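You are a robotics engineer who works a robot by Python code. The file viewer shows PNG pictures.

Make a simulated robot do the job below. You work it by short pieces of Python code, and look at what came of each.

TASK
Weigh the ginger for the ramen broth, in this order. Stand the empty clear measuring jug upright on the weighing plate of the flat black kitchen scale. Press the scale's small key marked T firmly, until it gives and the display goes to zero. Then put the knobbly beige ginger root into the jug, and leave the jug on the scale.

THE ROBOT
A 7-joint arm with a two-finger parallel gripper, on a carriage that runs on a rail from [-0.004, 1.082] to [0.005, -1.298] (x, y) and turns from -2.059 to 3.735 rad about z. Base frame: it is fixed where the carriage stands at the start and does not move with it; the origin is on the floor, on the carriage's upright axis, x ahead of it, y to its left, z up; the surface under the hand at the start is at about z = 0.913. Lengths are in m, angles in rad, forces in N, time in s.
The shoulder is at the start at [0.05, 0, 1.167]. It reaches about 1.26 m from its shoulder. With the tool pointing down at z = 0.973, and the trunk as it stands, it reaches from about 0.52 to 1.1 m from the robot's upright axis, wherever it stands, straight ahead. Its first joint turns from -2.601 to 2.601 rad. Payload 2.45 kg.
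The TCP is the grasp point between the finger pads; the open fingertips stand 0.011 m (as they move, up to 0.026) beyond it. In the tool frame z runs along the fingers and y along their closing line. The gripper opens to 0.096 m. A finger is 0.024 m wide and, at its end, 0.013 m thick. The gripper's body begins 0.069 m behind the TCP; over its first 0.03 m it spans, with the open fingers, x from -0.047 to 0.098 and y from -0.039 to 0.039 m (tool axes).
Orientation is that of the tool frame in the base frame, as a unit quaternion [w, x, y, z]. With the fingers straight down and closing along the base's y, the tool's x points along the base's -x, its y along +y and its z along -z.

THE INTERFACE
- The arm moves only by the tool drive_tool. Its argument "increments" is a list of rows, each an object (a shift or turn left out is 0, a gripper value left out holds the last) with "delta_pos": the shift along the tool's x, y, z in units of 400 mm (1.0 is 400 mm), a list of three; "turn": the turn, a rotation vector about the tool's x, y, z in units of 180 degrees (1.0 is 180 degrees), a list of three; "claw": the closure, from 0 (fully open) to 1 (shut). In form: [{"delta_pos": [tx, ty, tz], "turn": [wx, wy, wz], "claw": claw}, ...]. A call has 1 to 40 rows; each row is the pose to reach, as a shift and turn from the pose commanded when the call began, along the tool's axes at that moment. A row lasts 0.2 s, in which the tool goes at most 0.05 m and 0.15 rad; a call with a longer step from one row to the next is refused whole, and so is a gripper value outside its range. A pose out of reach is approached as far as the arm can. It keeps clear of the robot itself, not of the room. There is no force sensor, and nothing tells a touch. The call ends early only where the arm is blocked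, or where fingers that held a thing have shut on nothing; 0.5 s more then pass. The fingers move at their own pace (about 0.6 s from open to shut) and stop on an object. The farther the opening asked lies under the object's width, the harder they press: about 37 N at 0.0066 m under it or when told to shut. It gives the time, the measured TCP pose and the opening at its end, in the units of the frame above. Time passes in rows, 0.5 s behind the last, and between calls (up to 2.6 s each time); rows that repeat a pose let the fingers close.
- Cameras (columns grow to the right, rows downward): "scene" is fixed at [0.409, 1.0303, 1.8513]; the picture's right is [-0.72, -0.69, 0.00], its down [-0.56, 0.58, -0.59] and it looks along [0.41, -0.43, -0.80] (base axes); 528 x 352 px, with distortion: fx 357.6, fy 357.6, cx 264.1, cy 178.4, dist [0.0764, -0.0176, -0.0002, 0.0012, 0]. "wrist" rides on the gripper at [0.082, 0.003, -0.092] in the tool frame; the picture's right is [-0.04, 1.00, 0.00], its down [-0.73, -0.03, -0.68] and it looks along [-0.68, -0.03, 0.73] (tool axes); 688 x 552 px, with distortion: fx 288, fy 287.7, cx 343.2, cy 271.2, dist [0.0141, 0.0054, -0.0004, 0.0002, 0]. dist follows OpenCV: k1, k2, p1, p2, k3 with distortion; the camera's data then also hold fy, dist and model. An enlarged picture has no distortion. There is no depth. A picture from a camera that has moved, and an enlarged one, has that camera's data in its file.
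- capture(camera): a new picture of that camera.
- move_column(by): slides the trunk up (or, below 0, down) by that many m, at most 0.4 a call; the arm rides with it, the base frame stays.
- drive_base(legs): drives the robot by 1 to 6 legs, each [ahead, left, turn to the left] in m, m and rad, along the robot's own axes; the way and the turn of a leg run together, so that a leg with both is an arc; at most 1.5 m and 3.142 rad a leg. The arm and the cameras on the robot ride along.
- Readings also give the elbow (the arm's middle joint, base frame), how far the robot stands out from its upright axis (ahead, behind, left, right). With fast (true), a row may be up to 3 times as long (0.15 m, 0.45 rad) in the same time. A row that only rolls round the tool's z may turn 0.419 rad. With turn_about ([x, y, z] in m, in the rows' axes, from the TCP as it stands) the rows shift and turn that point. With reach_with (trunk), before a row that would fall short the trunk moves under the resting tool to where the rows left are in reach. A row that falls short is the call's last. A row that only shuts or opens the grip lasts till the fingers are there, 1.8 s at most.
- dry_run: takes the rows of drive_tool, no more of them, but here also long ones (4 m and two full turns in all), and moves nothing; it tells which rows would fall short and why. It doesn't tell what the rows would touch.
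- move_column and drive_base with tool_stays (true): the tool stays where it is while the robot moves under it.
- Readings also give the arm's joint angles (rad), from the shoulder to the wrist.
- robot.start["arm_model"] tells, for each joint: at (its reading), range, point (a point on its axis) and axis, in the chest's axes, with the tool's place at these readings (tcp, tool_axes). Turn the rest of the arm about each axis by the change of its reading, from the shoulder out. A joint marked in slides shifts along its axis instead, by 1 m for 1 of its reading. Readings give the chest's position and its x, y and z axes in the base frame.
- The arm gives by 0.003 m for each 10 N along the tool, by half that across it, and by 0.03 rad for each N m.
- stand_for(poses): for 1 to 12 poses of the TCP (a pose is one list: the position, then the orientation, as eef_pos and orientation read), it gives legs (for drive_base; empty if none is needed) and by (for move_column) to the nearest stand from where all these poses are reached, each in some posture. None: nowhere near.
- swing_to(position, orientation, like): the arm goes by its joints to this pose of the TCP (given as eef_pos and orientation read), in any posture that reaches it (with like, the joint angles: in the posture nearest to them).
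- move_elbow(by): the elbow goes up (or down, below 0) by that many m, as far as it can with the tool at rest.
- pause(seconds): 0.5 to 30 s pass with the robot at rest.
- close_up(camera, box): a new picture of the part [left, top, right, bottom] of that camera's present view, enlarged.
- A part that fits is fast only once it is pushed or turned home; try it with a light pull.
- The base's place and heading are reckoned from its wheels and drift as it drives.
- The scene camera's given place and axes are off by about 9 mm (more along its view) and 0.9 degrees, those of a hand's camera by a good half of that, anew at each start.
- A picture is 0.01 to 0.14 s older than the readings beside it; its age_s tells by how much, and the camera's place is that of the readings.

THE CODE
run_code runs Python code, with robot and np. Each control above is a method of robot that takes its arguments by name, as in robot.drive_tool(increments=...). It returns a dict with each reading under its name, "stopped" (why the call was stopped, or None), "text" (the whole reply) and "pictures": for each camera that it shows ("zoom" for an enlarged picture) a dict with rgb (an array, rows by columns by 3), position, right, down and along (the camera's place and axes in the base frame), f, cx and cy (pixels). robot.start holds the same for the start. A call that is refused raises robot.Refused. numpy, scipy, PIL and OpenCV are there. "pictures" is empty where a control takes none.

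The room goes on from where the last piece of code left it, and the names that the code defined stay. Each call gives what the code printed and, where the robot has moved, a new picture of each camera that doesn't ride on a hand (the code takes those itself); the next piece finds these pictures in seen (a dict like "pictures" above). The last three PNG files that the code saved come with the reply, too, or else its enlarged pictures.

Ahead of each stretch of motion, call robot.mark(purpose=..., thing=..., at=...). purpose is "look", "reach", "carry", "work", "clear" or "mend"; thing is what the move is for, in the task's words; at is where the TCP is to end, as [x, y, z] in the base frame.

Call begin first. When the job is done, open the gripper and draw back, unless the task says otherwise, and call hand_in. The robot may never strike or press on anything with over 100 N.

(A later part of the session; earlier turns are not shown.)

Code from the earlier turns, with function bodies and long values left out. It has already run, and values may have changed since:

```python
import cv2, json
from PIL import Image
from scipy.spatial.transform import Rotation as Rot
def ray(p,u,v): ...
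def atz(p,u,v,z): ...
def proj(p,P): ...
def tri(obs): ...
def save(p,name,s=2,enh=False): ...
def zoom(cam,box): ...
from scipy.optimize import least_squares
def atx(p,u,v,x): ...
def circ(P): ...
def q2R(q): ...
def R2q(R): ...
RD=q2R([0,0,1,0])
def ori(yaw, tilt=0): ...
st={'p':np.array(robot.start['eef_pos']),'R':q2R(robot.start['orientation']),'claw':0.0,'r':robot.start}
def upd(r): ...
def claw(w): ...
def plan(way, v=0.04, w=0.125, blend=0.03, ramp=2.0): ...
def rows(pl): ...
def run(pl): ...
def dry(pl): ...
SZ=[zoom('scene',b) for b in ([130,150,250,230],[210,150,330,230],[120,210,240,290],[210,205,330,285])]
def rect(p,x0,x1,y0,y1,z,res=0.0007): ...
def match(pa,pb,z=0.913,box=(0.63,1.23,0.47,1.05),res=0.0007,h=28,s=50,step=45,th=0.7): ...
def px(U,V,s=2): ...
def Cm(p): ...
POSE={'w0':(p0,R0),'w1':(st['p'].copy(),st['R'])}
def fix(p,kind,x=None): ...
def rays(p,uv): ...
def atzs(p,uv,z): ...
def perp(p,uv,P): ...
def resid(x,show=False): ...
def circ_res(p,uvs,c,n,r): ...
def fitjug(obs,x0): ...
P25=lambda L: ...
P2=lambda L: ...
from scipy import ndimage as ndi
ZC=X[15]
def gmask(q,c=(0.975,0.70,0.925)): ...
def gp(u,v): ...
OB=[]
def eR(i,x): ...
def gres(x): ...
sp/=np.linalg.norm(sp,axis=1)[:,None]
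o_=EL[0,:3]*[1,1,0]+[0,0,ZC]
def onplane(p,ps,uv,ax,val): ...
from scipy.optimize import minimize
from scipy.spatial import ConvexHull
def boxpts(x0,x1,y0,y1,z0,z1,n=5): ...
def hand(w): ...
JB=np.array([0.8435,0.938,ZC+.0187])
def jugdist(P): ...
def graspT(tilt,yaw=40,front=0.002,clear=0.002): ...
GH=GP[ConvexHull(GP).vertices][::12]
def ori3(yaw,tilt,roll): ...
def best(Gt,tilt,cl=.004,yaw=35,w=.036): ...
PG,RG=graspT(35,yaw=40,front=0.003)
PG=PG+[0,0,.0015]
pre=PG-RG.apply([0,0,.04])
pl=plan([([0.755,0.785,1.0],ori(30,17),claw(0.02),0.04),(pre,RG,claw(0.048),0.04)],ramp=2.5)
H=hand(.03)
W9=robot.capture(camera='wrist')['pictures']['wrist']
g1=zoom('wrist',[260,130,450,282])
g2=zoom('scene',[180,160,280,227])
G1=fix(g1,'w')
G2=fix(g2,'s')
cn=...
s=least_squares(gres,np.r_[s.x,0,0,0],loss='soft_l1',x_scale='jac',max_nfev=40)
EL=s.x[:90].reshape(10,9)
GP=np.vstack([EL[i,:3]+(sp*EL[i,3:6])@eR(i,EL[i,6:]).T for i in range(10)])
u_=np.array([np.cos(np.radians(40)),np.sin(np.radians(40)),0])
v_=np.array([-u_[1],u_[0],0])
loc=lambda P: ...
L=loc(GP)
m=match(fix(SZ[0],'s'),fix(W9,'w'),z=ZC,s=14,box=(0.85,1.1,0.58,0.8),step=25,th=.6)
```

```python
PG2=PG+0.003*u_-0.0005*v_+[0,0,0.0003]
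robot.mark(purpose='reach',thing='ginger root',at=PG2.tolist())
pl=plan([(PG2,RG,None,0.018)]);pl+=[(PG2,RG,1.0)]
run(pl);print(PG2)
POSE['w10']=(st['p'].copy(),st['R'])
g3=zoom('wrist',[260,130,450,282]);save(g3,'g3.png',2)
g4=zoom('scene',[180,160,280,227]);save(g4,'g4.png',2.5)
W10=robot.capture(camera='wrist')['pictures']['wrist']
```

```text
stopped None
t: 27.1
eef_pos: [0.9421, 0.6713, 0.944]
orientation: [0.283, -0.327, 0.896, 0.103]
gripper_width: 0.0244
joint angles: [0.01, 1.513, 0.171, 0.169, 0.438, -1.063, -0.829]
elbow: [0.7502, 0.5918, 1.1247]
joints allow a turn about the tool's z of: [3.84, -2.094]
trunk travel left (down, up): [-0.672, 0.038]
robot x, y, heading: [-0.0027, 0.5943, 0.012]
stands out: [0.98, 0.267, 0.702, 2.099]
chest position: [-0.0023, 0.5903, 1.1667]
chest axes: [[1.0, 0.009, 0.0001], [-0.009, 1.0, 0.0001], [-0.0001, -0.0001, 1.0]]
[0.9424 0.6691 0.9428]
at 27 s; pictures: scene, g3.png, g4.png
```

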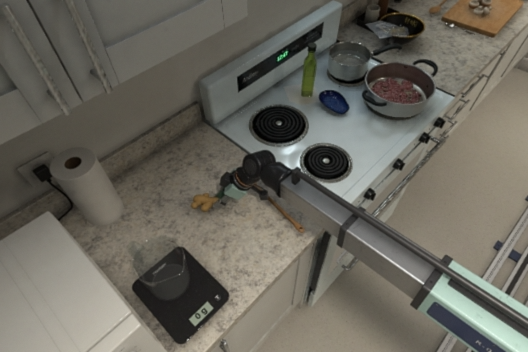

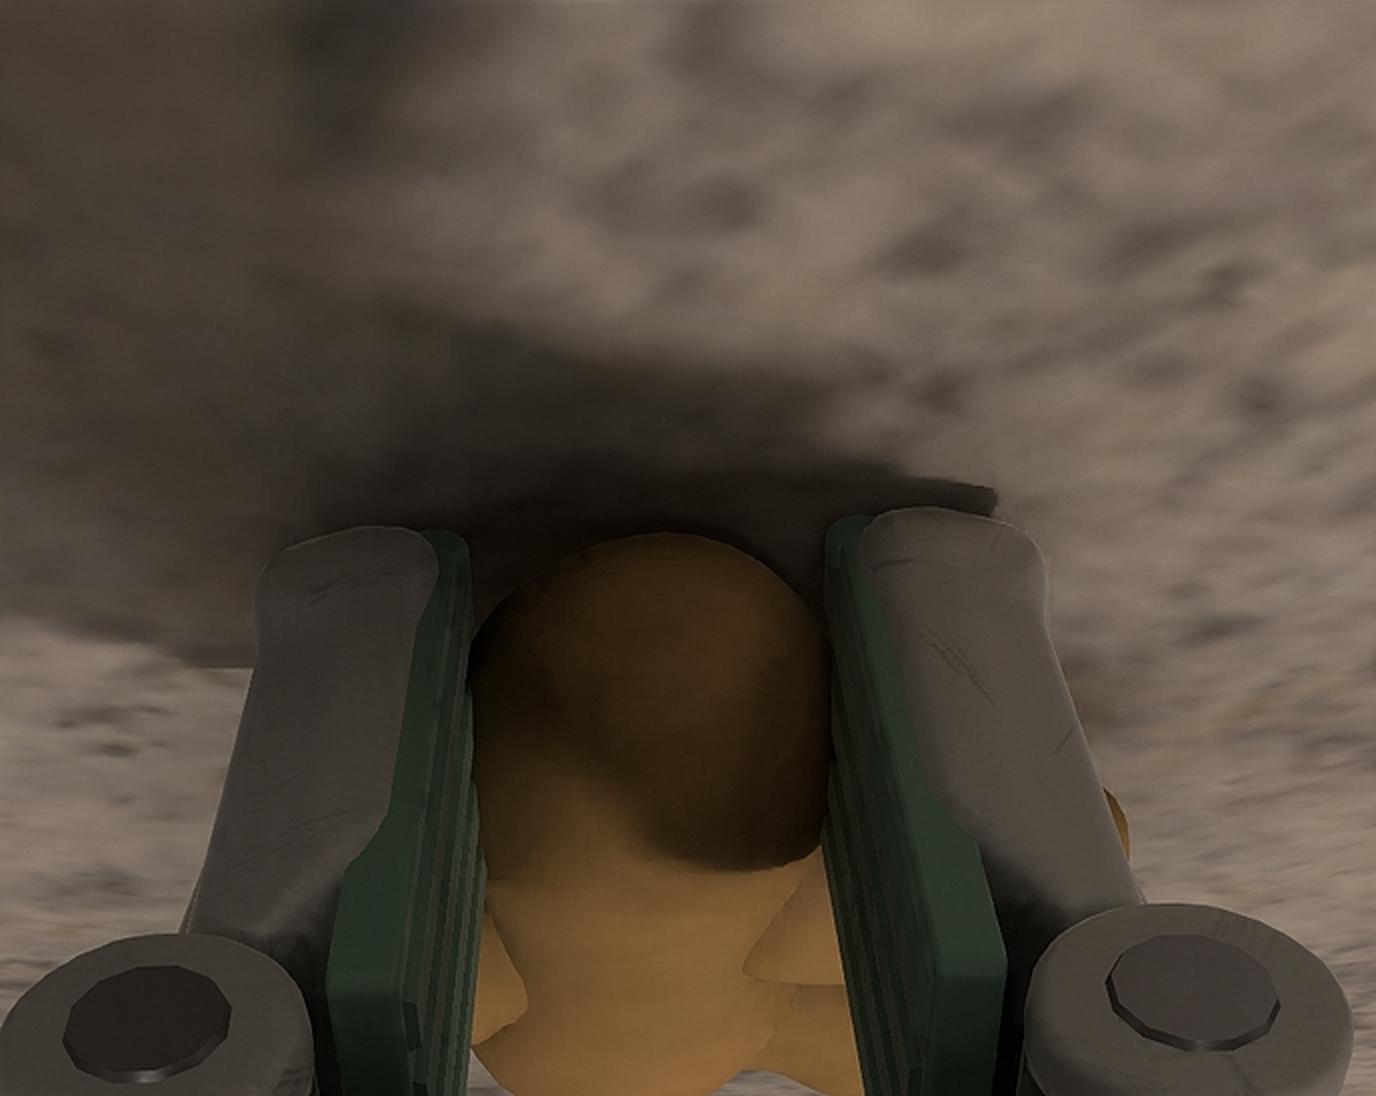

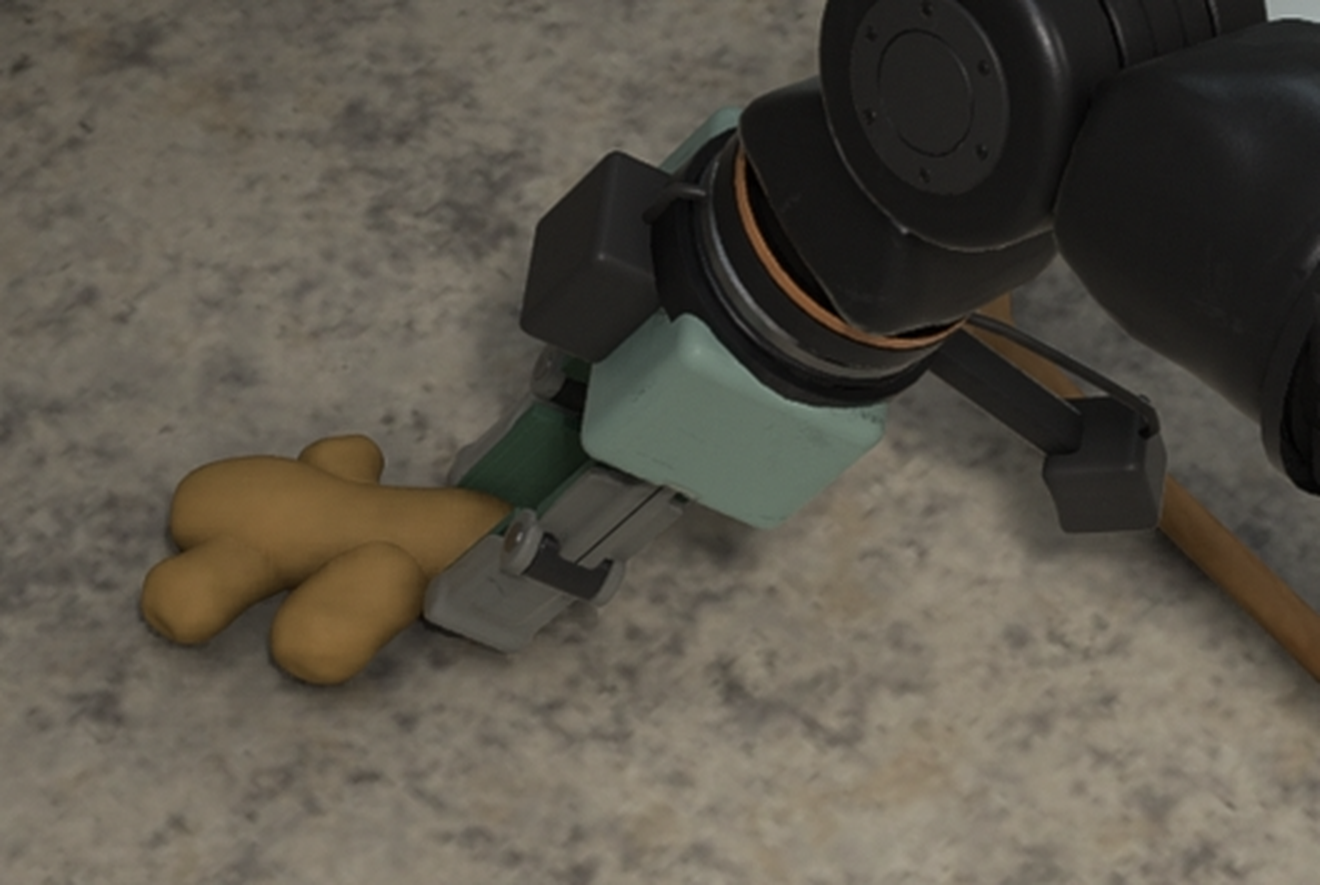

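```python
robot.mark(purpose='carry',thing='ginger root',at=[0.836,0.93,1.025])
run(plan([(st['p']+[0,0,0.035],st['R'],1.0,0.02)]))
POSE['w11']=(st['p'].copy(),st['R'])
g5=zoom('wrist',[260,130,450,282]);save(g5,'g5.png',2)
g6=zoom('scene',[180,160,280,227]);save(g6,'g6.png',2.5)
g7=zoom('wrist',[260,170,450,322]);save(g7,'g7.png',2)
```

```text
stopped None
t: 28.4
eef_pos: [0.9429, 0.671, 0.9781]
orientation: [0.282, -0.326, 0.896, 0.104]
gripper_width: 0.0244
joint angles: [0.009, 1.557, 0.171, 0.169, 0.428, -1.105, -0.806]
elbow: [0.7497, 0.5916, 1.1552]
joints allow a turn about the tool's z of: [3.665, -2.094]
trunk travel left (down, up): [-0.672, 0.038]
robot x, y, heading: [-0.0027, 0.5943, 0.012]
stands out: [0.979, 0.267, 0.702, 2.099]
chest position: [-0.0021, 0.5904, 1.1667]
chest axes: [[1.0, 0.0091, -0.0001], [-0.0091, 1.0, 0.0], [0.0001, 0.0, 1.0]]
at 28 s; pictures: scene, g5.png, g6.png, g7.png
```

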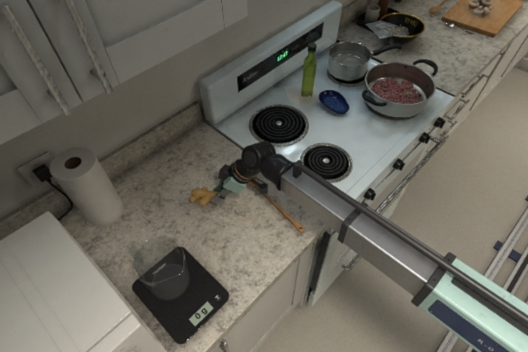

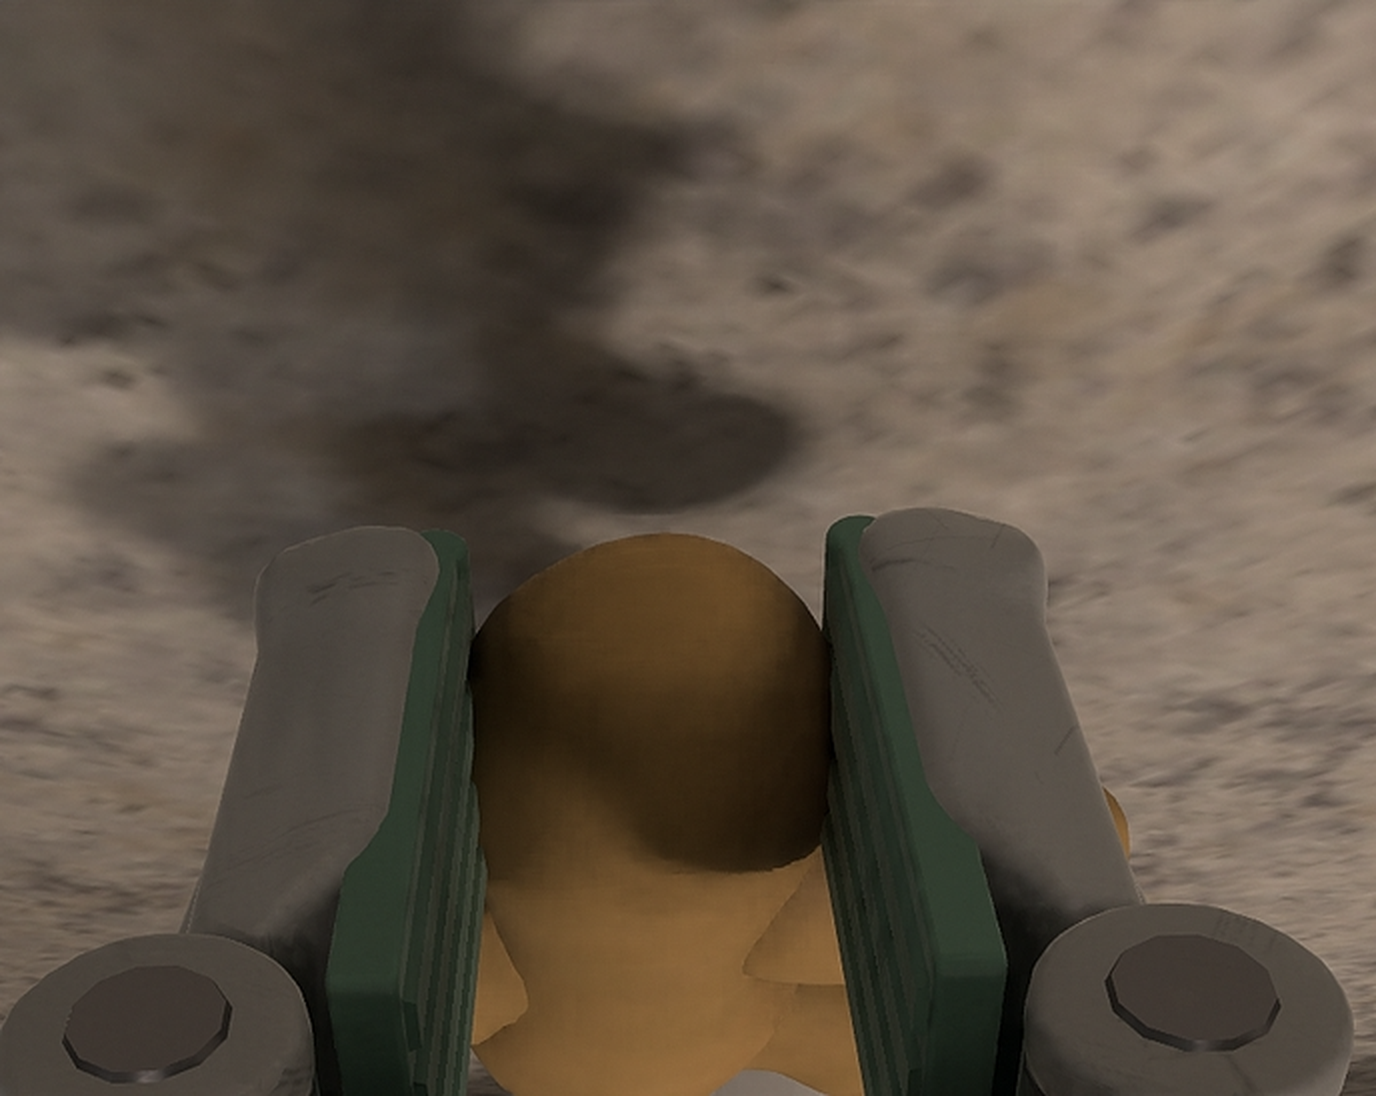

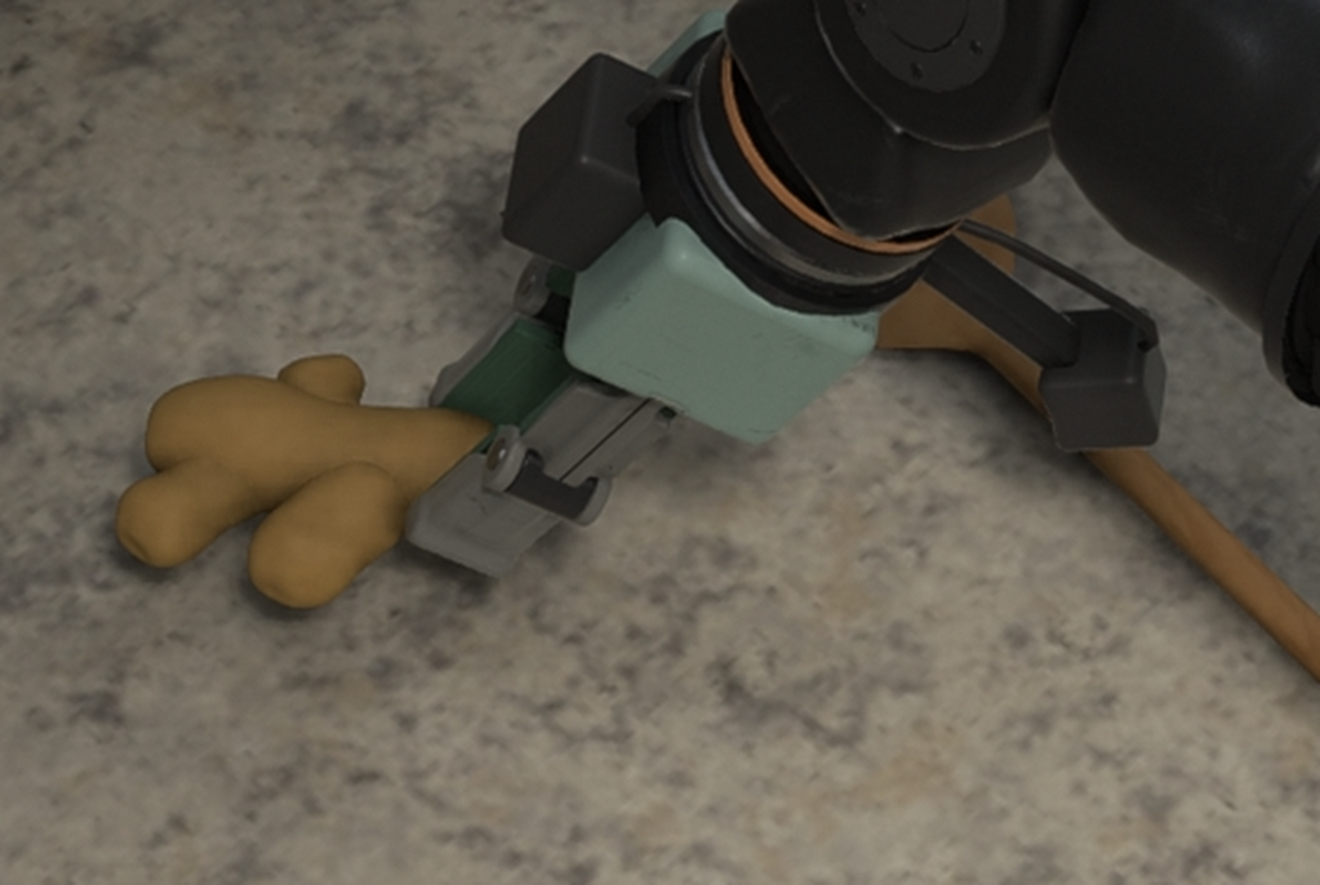

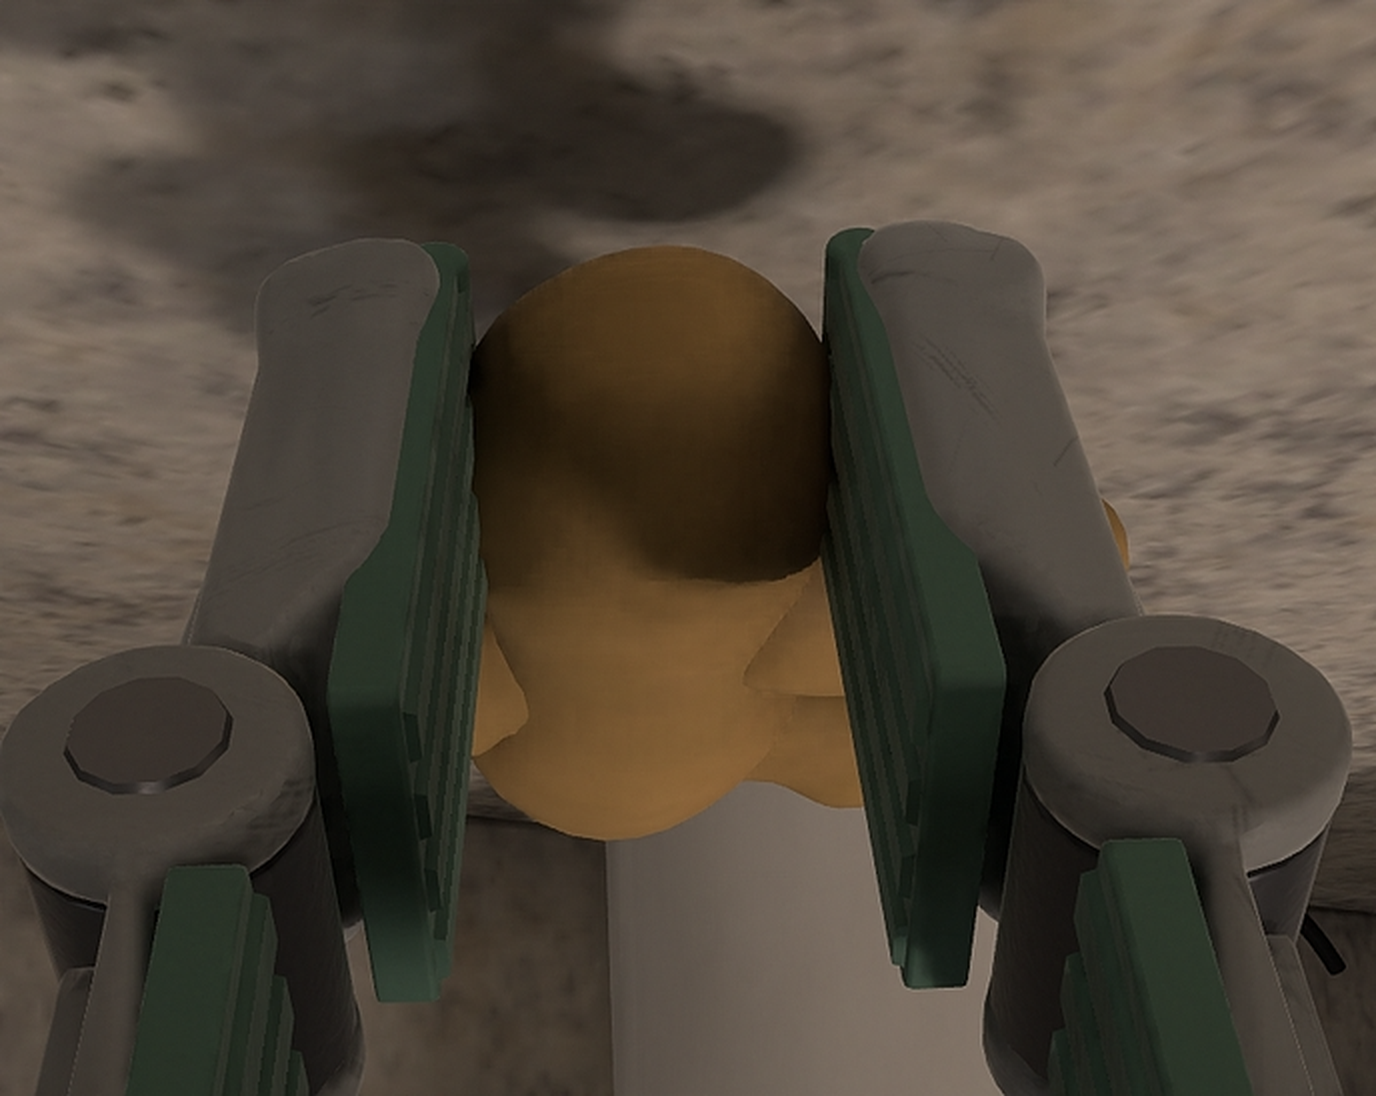

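```python
P10,R10=POSE['w10']
GPn=Rot.from_euler('z',-3.2,degrees=True).apply(GP-o_)+o_+0.0028*u_+0.0015*v_
hp=P10-0.002*u_+0.0003*v_+[0,0,-.002]
GT=R10.inv().apply(GPn-hp);GTH=GT[ConvexHull(GT).vertices][::10]
k=GT[(GT[:,2]<.025)&(GT[:,0]>-.008)];print('lateral',k[:,1].min(),k[:,1].max())
def overlay(p,kind,name,pose,s=2,jug=True):
    q=fix(p,kind);im=cv2.resize(q['rgb'],None,fx=s,fy=s,interpolation=cv2.INTER_CUBIC)
    m=np.zeros(im.shape[:2],np.uint8)
    for u,v in (proj(q,pose[1].apply(GT)+pose[0])+.5)*s-.5: cv2.circle(m,(int(u),int(v)),1,1,-1)
    m=ndi.binary_fill_holes(ndi.binary_closing(m,iterations=5));im[m^ndi.binary_erosion(m)]=[0,255,0]
    if jug:
        t=np.linspace(0,2*np.pi,60)
        for r_,h in ((.059,.144),(.0472,.005)):
            for u,v in (proj(q,JB+np.c_[r_*np.cos(t),r_*np.sin(t),t*0+h])+.5)*s-.5: cv2.circle(im,(int(u),int(v)),2,(255,0,0),-1)
    Image.fromarray(im).save(name)
overlay(g7,'w','o1.png',POSE['w11'],1,False)
H=hand(.034)
def centre(z,tilt,roll,yaw=15):
    R=ori3(yaw,tilt,roll);A=np.vstack([R.apply(GTH),R.apply(H)])
    s=minimize(lambda y:-jugdist(A+[y[0],y[1],z]).min(),JB[:2]-[.012,.008],method='Nelder-Mead',options=dict(initial_simplex=JB[:2]-[.012,.008]+np.array([[0,0],[.003,0],[0,.003]]),xatol=1e-4,fatol=1e-5))
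    return s.x,round(-s.fun,4),round(A[:,2].min()+z-JB[2]-.005,4),np.r_[s.x,z]+R.apply([0,0,-.217])
for roll in (0,-4):
  for z,t in ((1.15,-8),(1.12,-10),(1.09,-13),(1.06,-15),(1.04,-16),(1.025,-16)):
    print(roll,z,t,centre(z,t,roll))
```

```text
lateral -0.014000964447078088 0.013442771797907826
0 1.15 -8 (array([0.8085, 0.9198]), np.float64(0.0312), np.float64(0.1351), array([0.8377, 0.9276, 1.3649]))
0 1.12 -10 (array([0.8186, 0.9243]), np.float64(0.0216), np.float64(0.1035), array([0.855 , 0.934 , 1.3337]))
0 1.09 -13 (array([0.8268, 0.9334]), np.float64(0.0101), np.float64(0.0712), array([0.8739, 0.946 , 1.3014]))
0 1.06 -15 (array([0.8284, 0.9338]), np.float64(0.0086), np.float64(0.0398), array([0.8826, 0.9483, 1.2696]))
0 1.04 -16 (array([0.829, 0.934]), np.float64(0.0076), np.float64(0.0192), array([0.8868, 0.9495, 1.2486]))
0 1.025 -16 (array([0.829, 0.934]), np.float64(0.0065), np.float64(0.0042), array([0.8868, 0.9495, 1.2336]))
-4 1.15 -8 (array([0.8086, 0.9223]), np.float64(0.0309), np.float64(0.1339), array([0.8338, 0.9447, 1.3644]))
-4 1.12 -10 (array([0.818 , 0.9274]), np.float64(0.022), np.float64(0.1022), array([0.8504, 0.9517, 1.3332]))
-4 1.09 -13 (array([0.8276, 0.9348]), np.float64(0.0111), np.float64(0.07), array([0.8707, 0.962 , 1.3009]))
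-4 1.06 -15 (array([0.83  , 0.9346]), np.float64(0.0096), np.float64(0.0386), array([0.8802, 0.9637, 1.2691]))
-4 1.04 -16 (array([0.8307, 0.9349]), np.float64(0.0086), np.float64(0.0179), array([0.8844, 0.965 , 1.2481]))
-4 1.025 -16 (array([0.8307, 0.9349]), np.float64(0.0076), np.float64(0.0029), array([0.8844, 0.965 , 1.2331]))
at 28 s; pictures: o1.png
```

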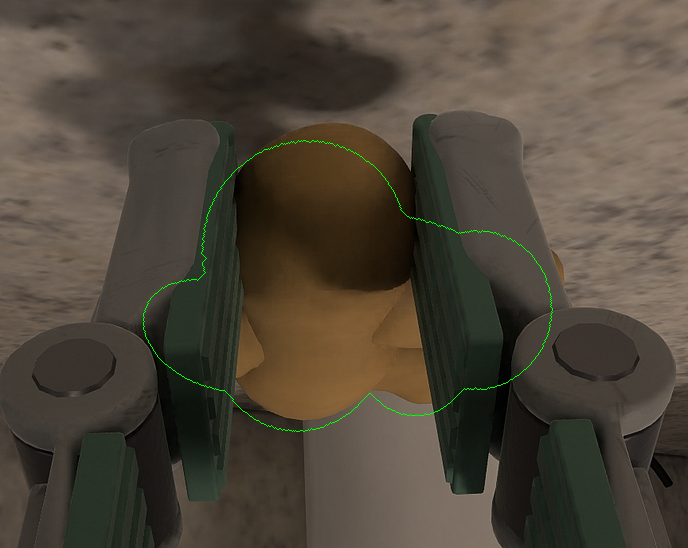

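```python
pl=plan([([0.865,0.79,1.175],ori3(25,9,-1),1.0,0.038),([0.817,0.925,1.188],ori3(15,-5,-2),1.0,0.034),([0.819,0.927,1.12],ori3(15,-10,-2),1.0,0.025)],ramp=2.5)
cl=[round(float(jugdist(np.vstack([R.apply(GTH),R.apply(H)])+p).min()),3) for p,R,c_ in pl];print(cl)
cab=[round(float(-(((p+R.apply([0,0,-.217]))[[0,2]]-[.9,1.494])@[.595,.804])-.055),3) for p,R,c_ in pl];print(cab)
t=robot.dry_run(increments=rows(pl+[(np.array([.83,.934,1.06]),ori3(15,-15,-2),1.),(np.array([.83,.934,1.02]),ori3(15,-16,-2),1.)]))['text'];print(t)
if min(cl)>0.014 and min(cab)>0.035 and 'every row is in reach' in t:
    robot.mark(purpose='carry',thing='ginger root',at=[0.83,0.934,1.025])
    run(pl);POSE['w12']=(st['p'].copy(),st['R'])
    W12=robot.capture(camera='wrist')['pictures']['wrist'];overlay(W12,'w','w12.png',POSE['w12'])
    c7=zoom('scene',[105,205,255,335]);overlay(c7,'s','c7.png',POSE['w12'],2.5)
```

```text
[0.157, 0.145, 0.127, 0.107, 0.087, 0.079, 0.07, 0.061, 0.045, 0.036, 0.041, 0.039, 0.027, 0.021, 0.021, 0.02]
[0.242, 0.225, 0.198, 0.17, 0.143, 0.115, 0.09, 0.073, 0.065, 0.062, 0.059, 0.063, 0.074, 0.089, 0.098, 0.102]
every row is in reach
stopped None
t: 32.4
eef_pos: [0.8187, 0.9271, 1.1191]
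orientation: [-0.083, -0.132, 0.987, -0.03]
gripper_width: 0.0244
joint angles: [-0.405, 1.758, 0.218, 0.216, -0.01, -1.932, 0.143]
elbow: [0.7588, 0.9045, 1.3146]
joints allow a turn about the tool's z of: [2.793, -3.142]
trunk travel left (down, up): [-0.672, 0.038]
robot x, y, heading: [-0.0027, 0.5943, 0.012]
stands out: [0.911, 0.267, 0.702, 2.099]
chest position: [-0.0021, 0.5904, 1.1667]
chest axes: [[1.0, 0.0091, 0.0], [-0.0091, 1.0, 0.0], [0.0, 0.0, 1.0]]
at 32 s; pictures: scene, w12.png, c7.png
```

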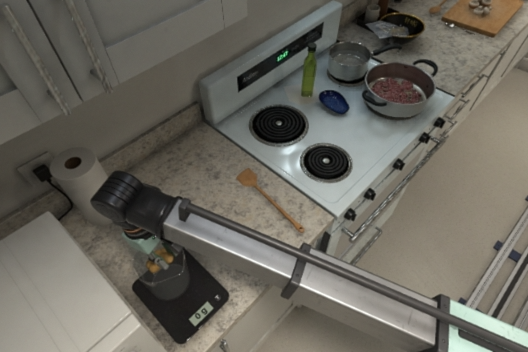

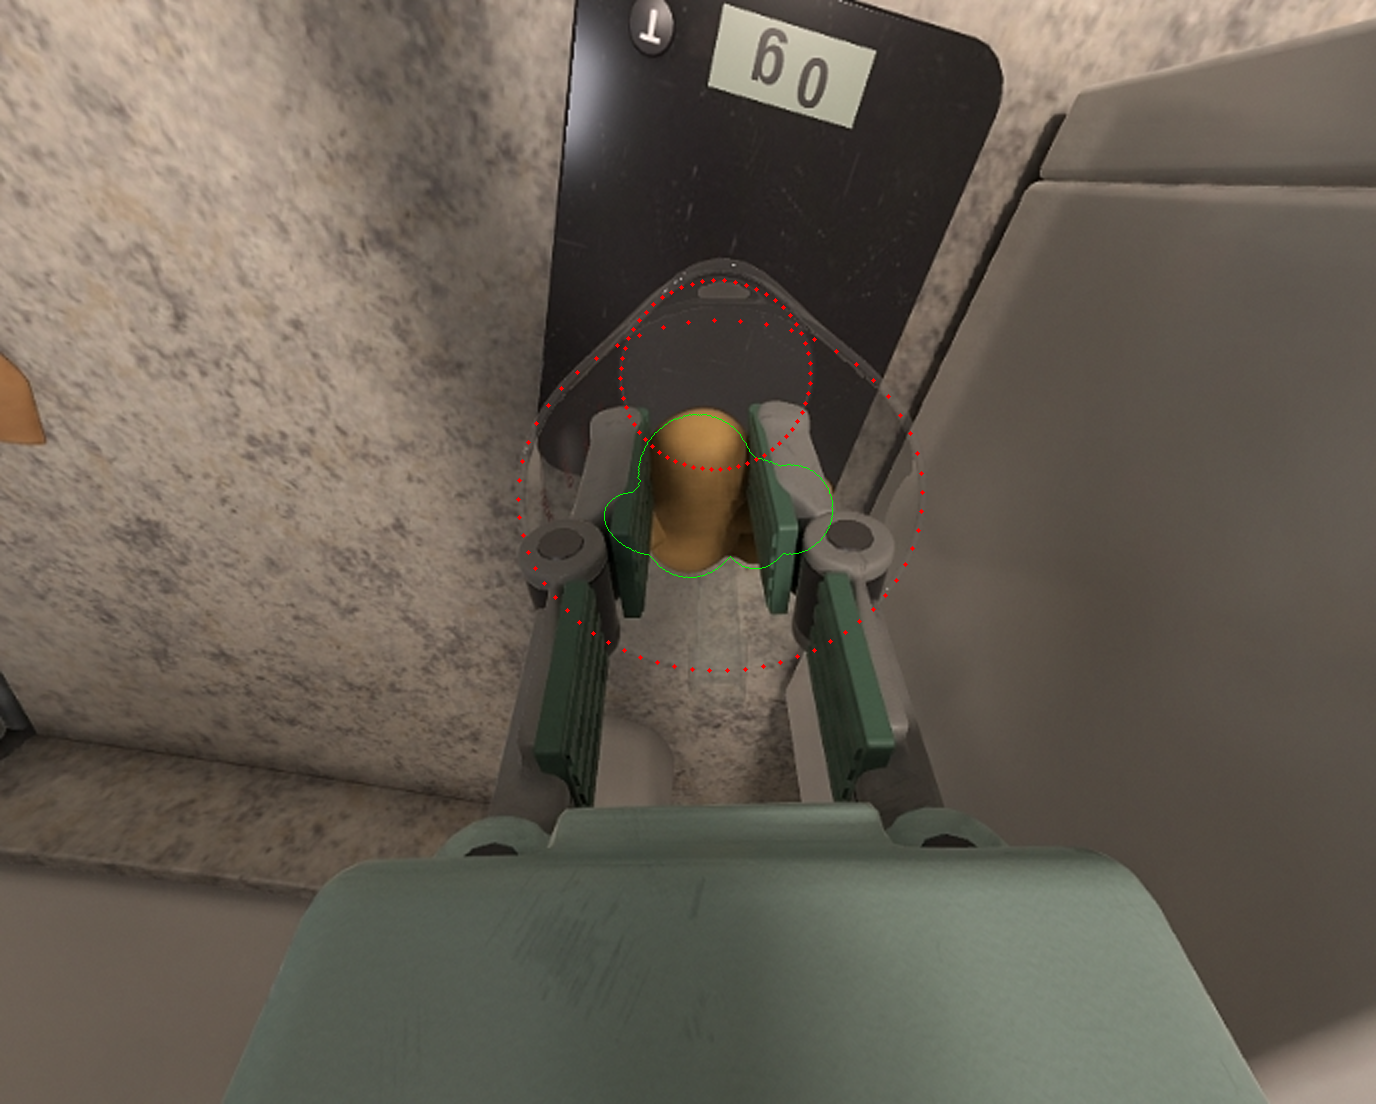

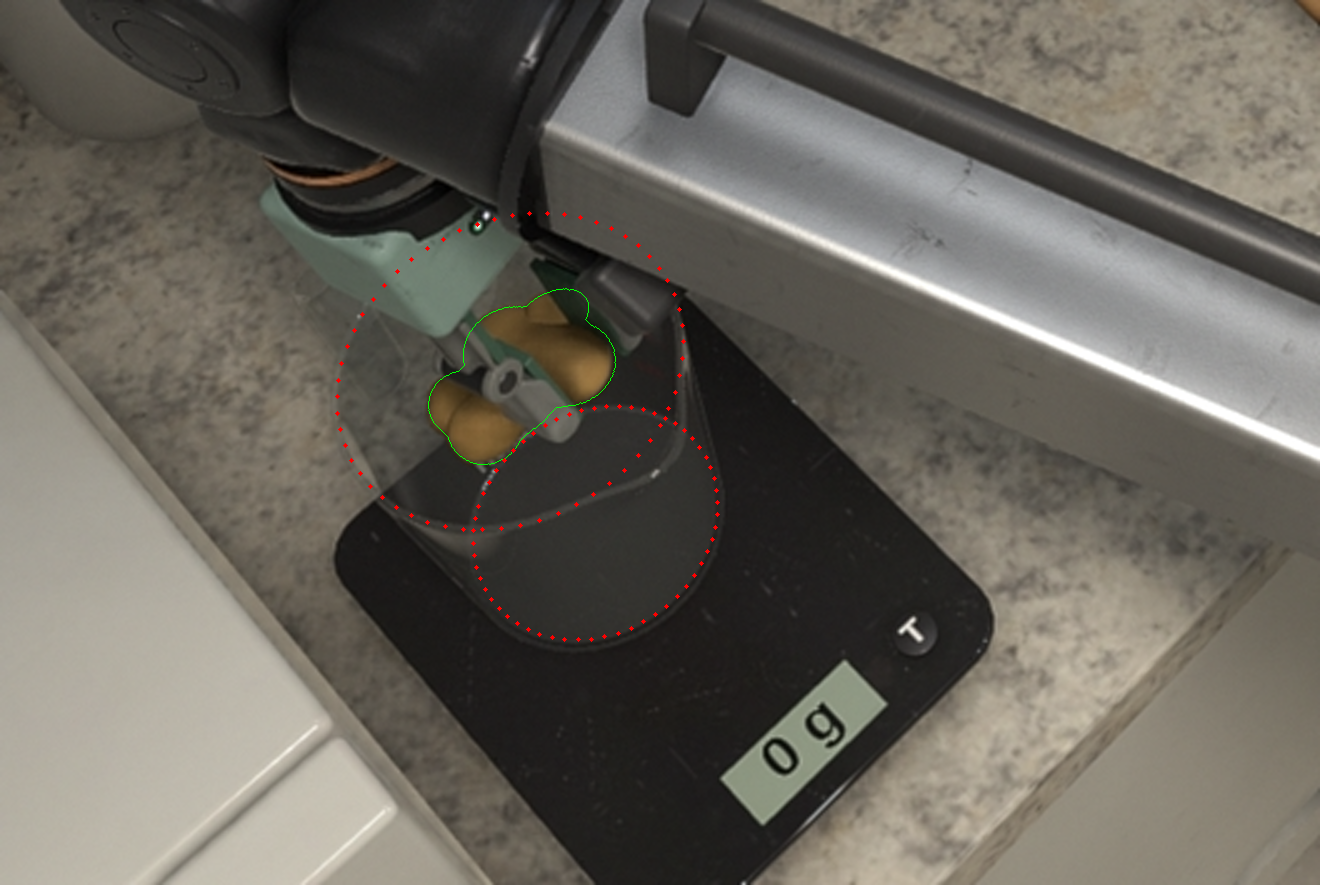

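```python
RI=ori3(15,-16,-2);PI=np.array([0.8298,0.9343,1.0245])
robot.mark(purpose='carry',thing='ginger root',at=PI.tolist())
pl=plan([([0.8272,0.9338,1.09],ori3(15,-13,-2),1.0,0.022),([0.8293,0.9342,1.05],RI,1.0,0.022),(PI,RI,1.0,0.011)])
print([round(float(jugdist(np.vstack([R.apply(GTH),R.apply(H)])+p).min()),3) for p,R,c_ in pl])
run(pl);POSE['w13']=(st['p'].copy(),st['R'])
W13=robot.capture(camera='wrist')['pictures']['wrist'];overlay(W13,'w','w13.png',POSE['w13'])
c8=zoom('scene',[105,205,255,335]);overlay(c8,'s','c8.png',POSE['w13'],2.5)
```

```text
[0.018, 0.009, 0.009, 0.009, 0.008, 0.007, 0.007, 0.007]
stopped None
t: 34.3
eef_pos: [0.8283, 0.9346, 1.0236]
orientation: [-0.134, -0.133, 0.981, -0.034]
gripper_width: 0.0244
joint angles: [-0.403, 1.644, 0.229, 0.225, 0.009, -1.922, 0.143]
elbow: [0.7915, 0.9153, 1.2273]
joints allow a turn about the tool's z of: [2.793, -3.142]
trunk travel left (down, up): [-0.672, 0.038]
robot x, y, heading: [-0.0027, 0.5943, 0.012]
stands out: [0.945, 0.267, 0.702, 2.099]
chest position: [-0.0021, 0.5904, 1.1667]
chest axes: [[1.0, 0.0091, -0.0001], [-0.0091, 1.0, 0.0], [0.0001, 0.0, 1.0]]
at 34 s; pictures: scene, w13.png, c8.png
```

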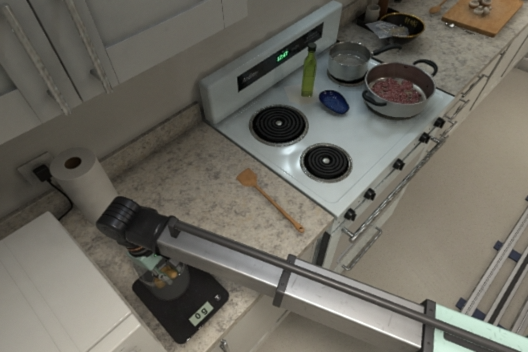

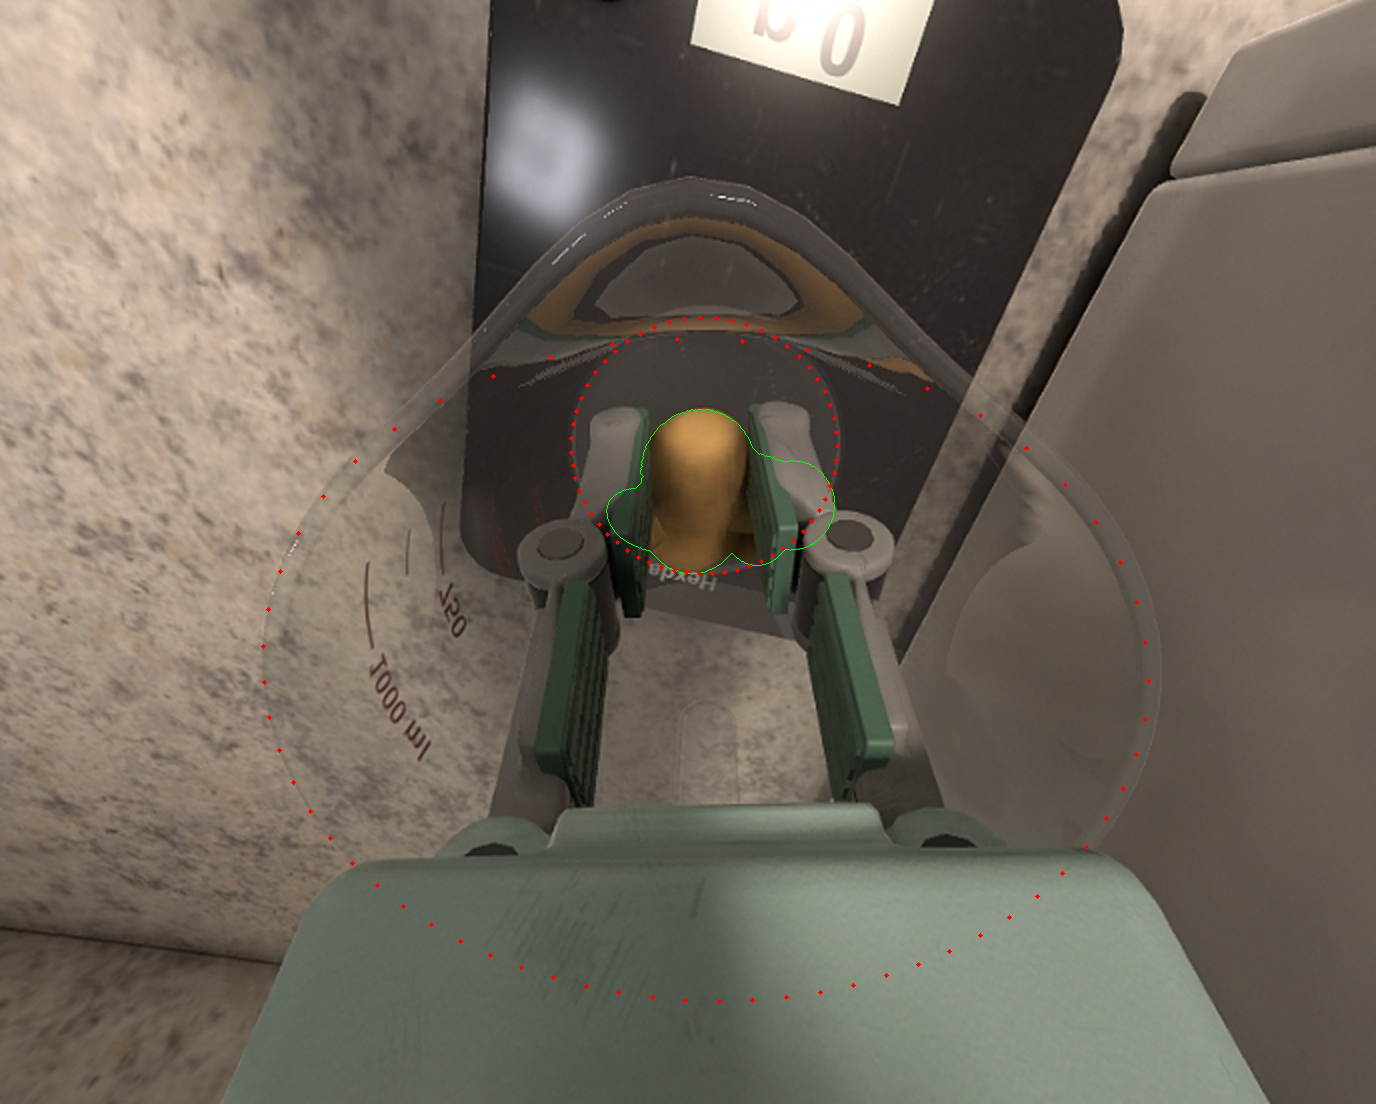

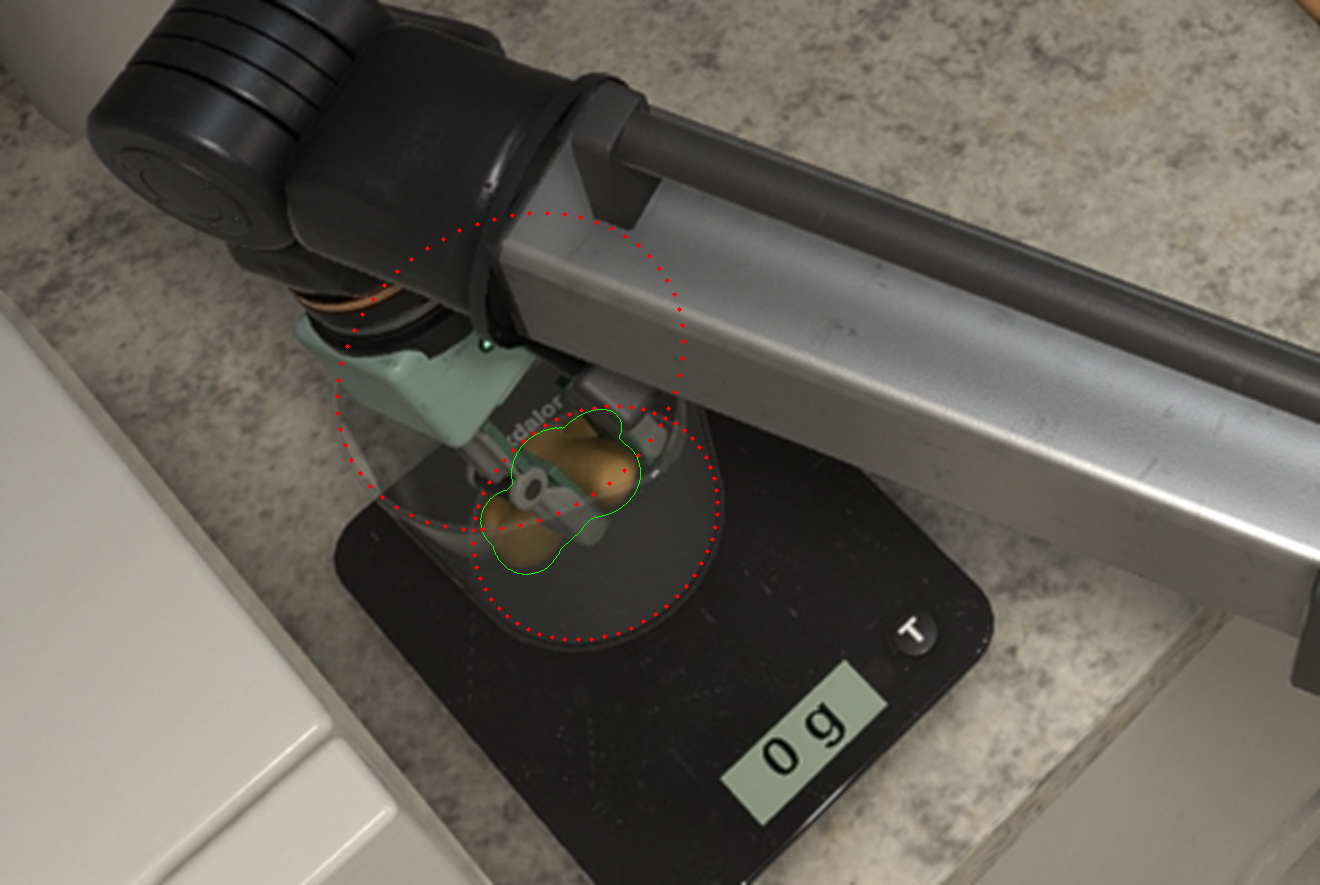

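```python
pr=st['p']+[0.001,0.0003,-0.0015]
robot.mark(purpose='clear',thing='ginger root',at=pr.tolist())
run([(pr,st['R'],claw(0.025)),(pr,st['R'],claw(0.036))])
W14=robot.capture(camera='wrist')['pictures']['wrist'];save(W14,'w14.png',2)
c9=zoom('scene',[105,205,255,335]);save(c9,'c9.png',2.5)
```

```text
stopped None
t: 35.1
eef_pos: [0.83, 0.9352, 1.0223]
orientation: [-0.134, -0.133, 0.981, -0.034]
gripper_width: 0.0368
joint angles: [-0.403, 1.641, 0.229, 0.227, 0.009, -1.92, 0.145]
elbow: [0.7945, 0.9178, 1.2258]
joints allow a turn about the tool's z of: [2.793, -3.142]
trunk travel left (down, up): [-0.672, 0.038]
robot x, y, heading: [-0.0027, 0.5943, 0.012]
stands out: [0.947, 0.267, 0.702, 2.099]
chest position: [-0.0021, 0.5904, 1.1667]
chest axes: [[1.0, 0.0091, 0.0], [-0.0091, 1.0, 0.0], [0.0, 0.0, 1.0]]
at 35 s; pictures: scene, w14.png, c9.png
```

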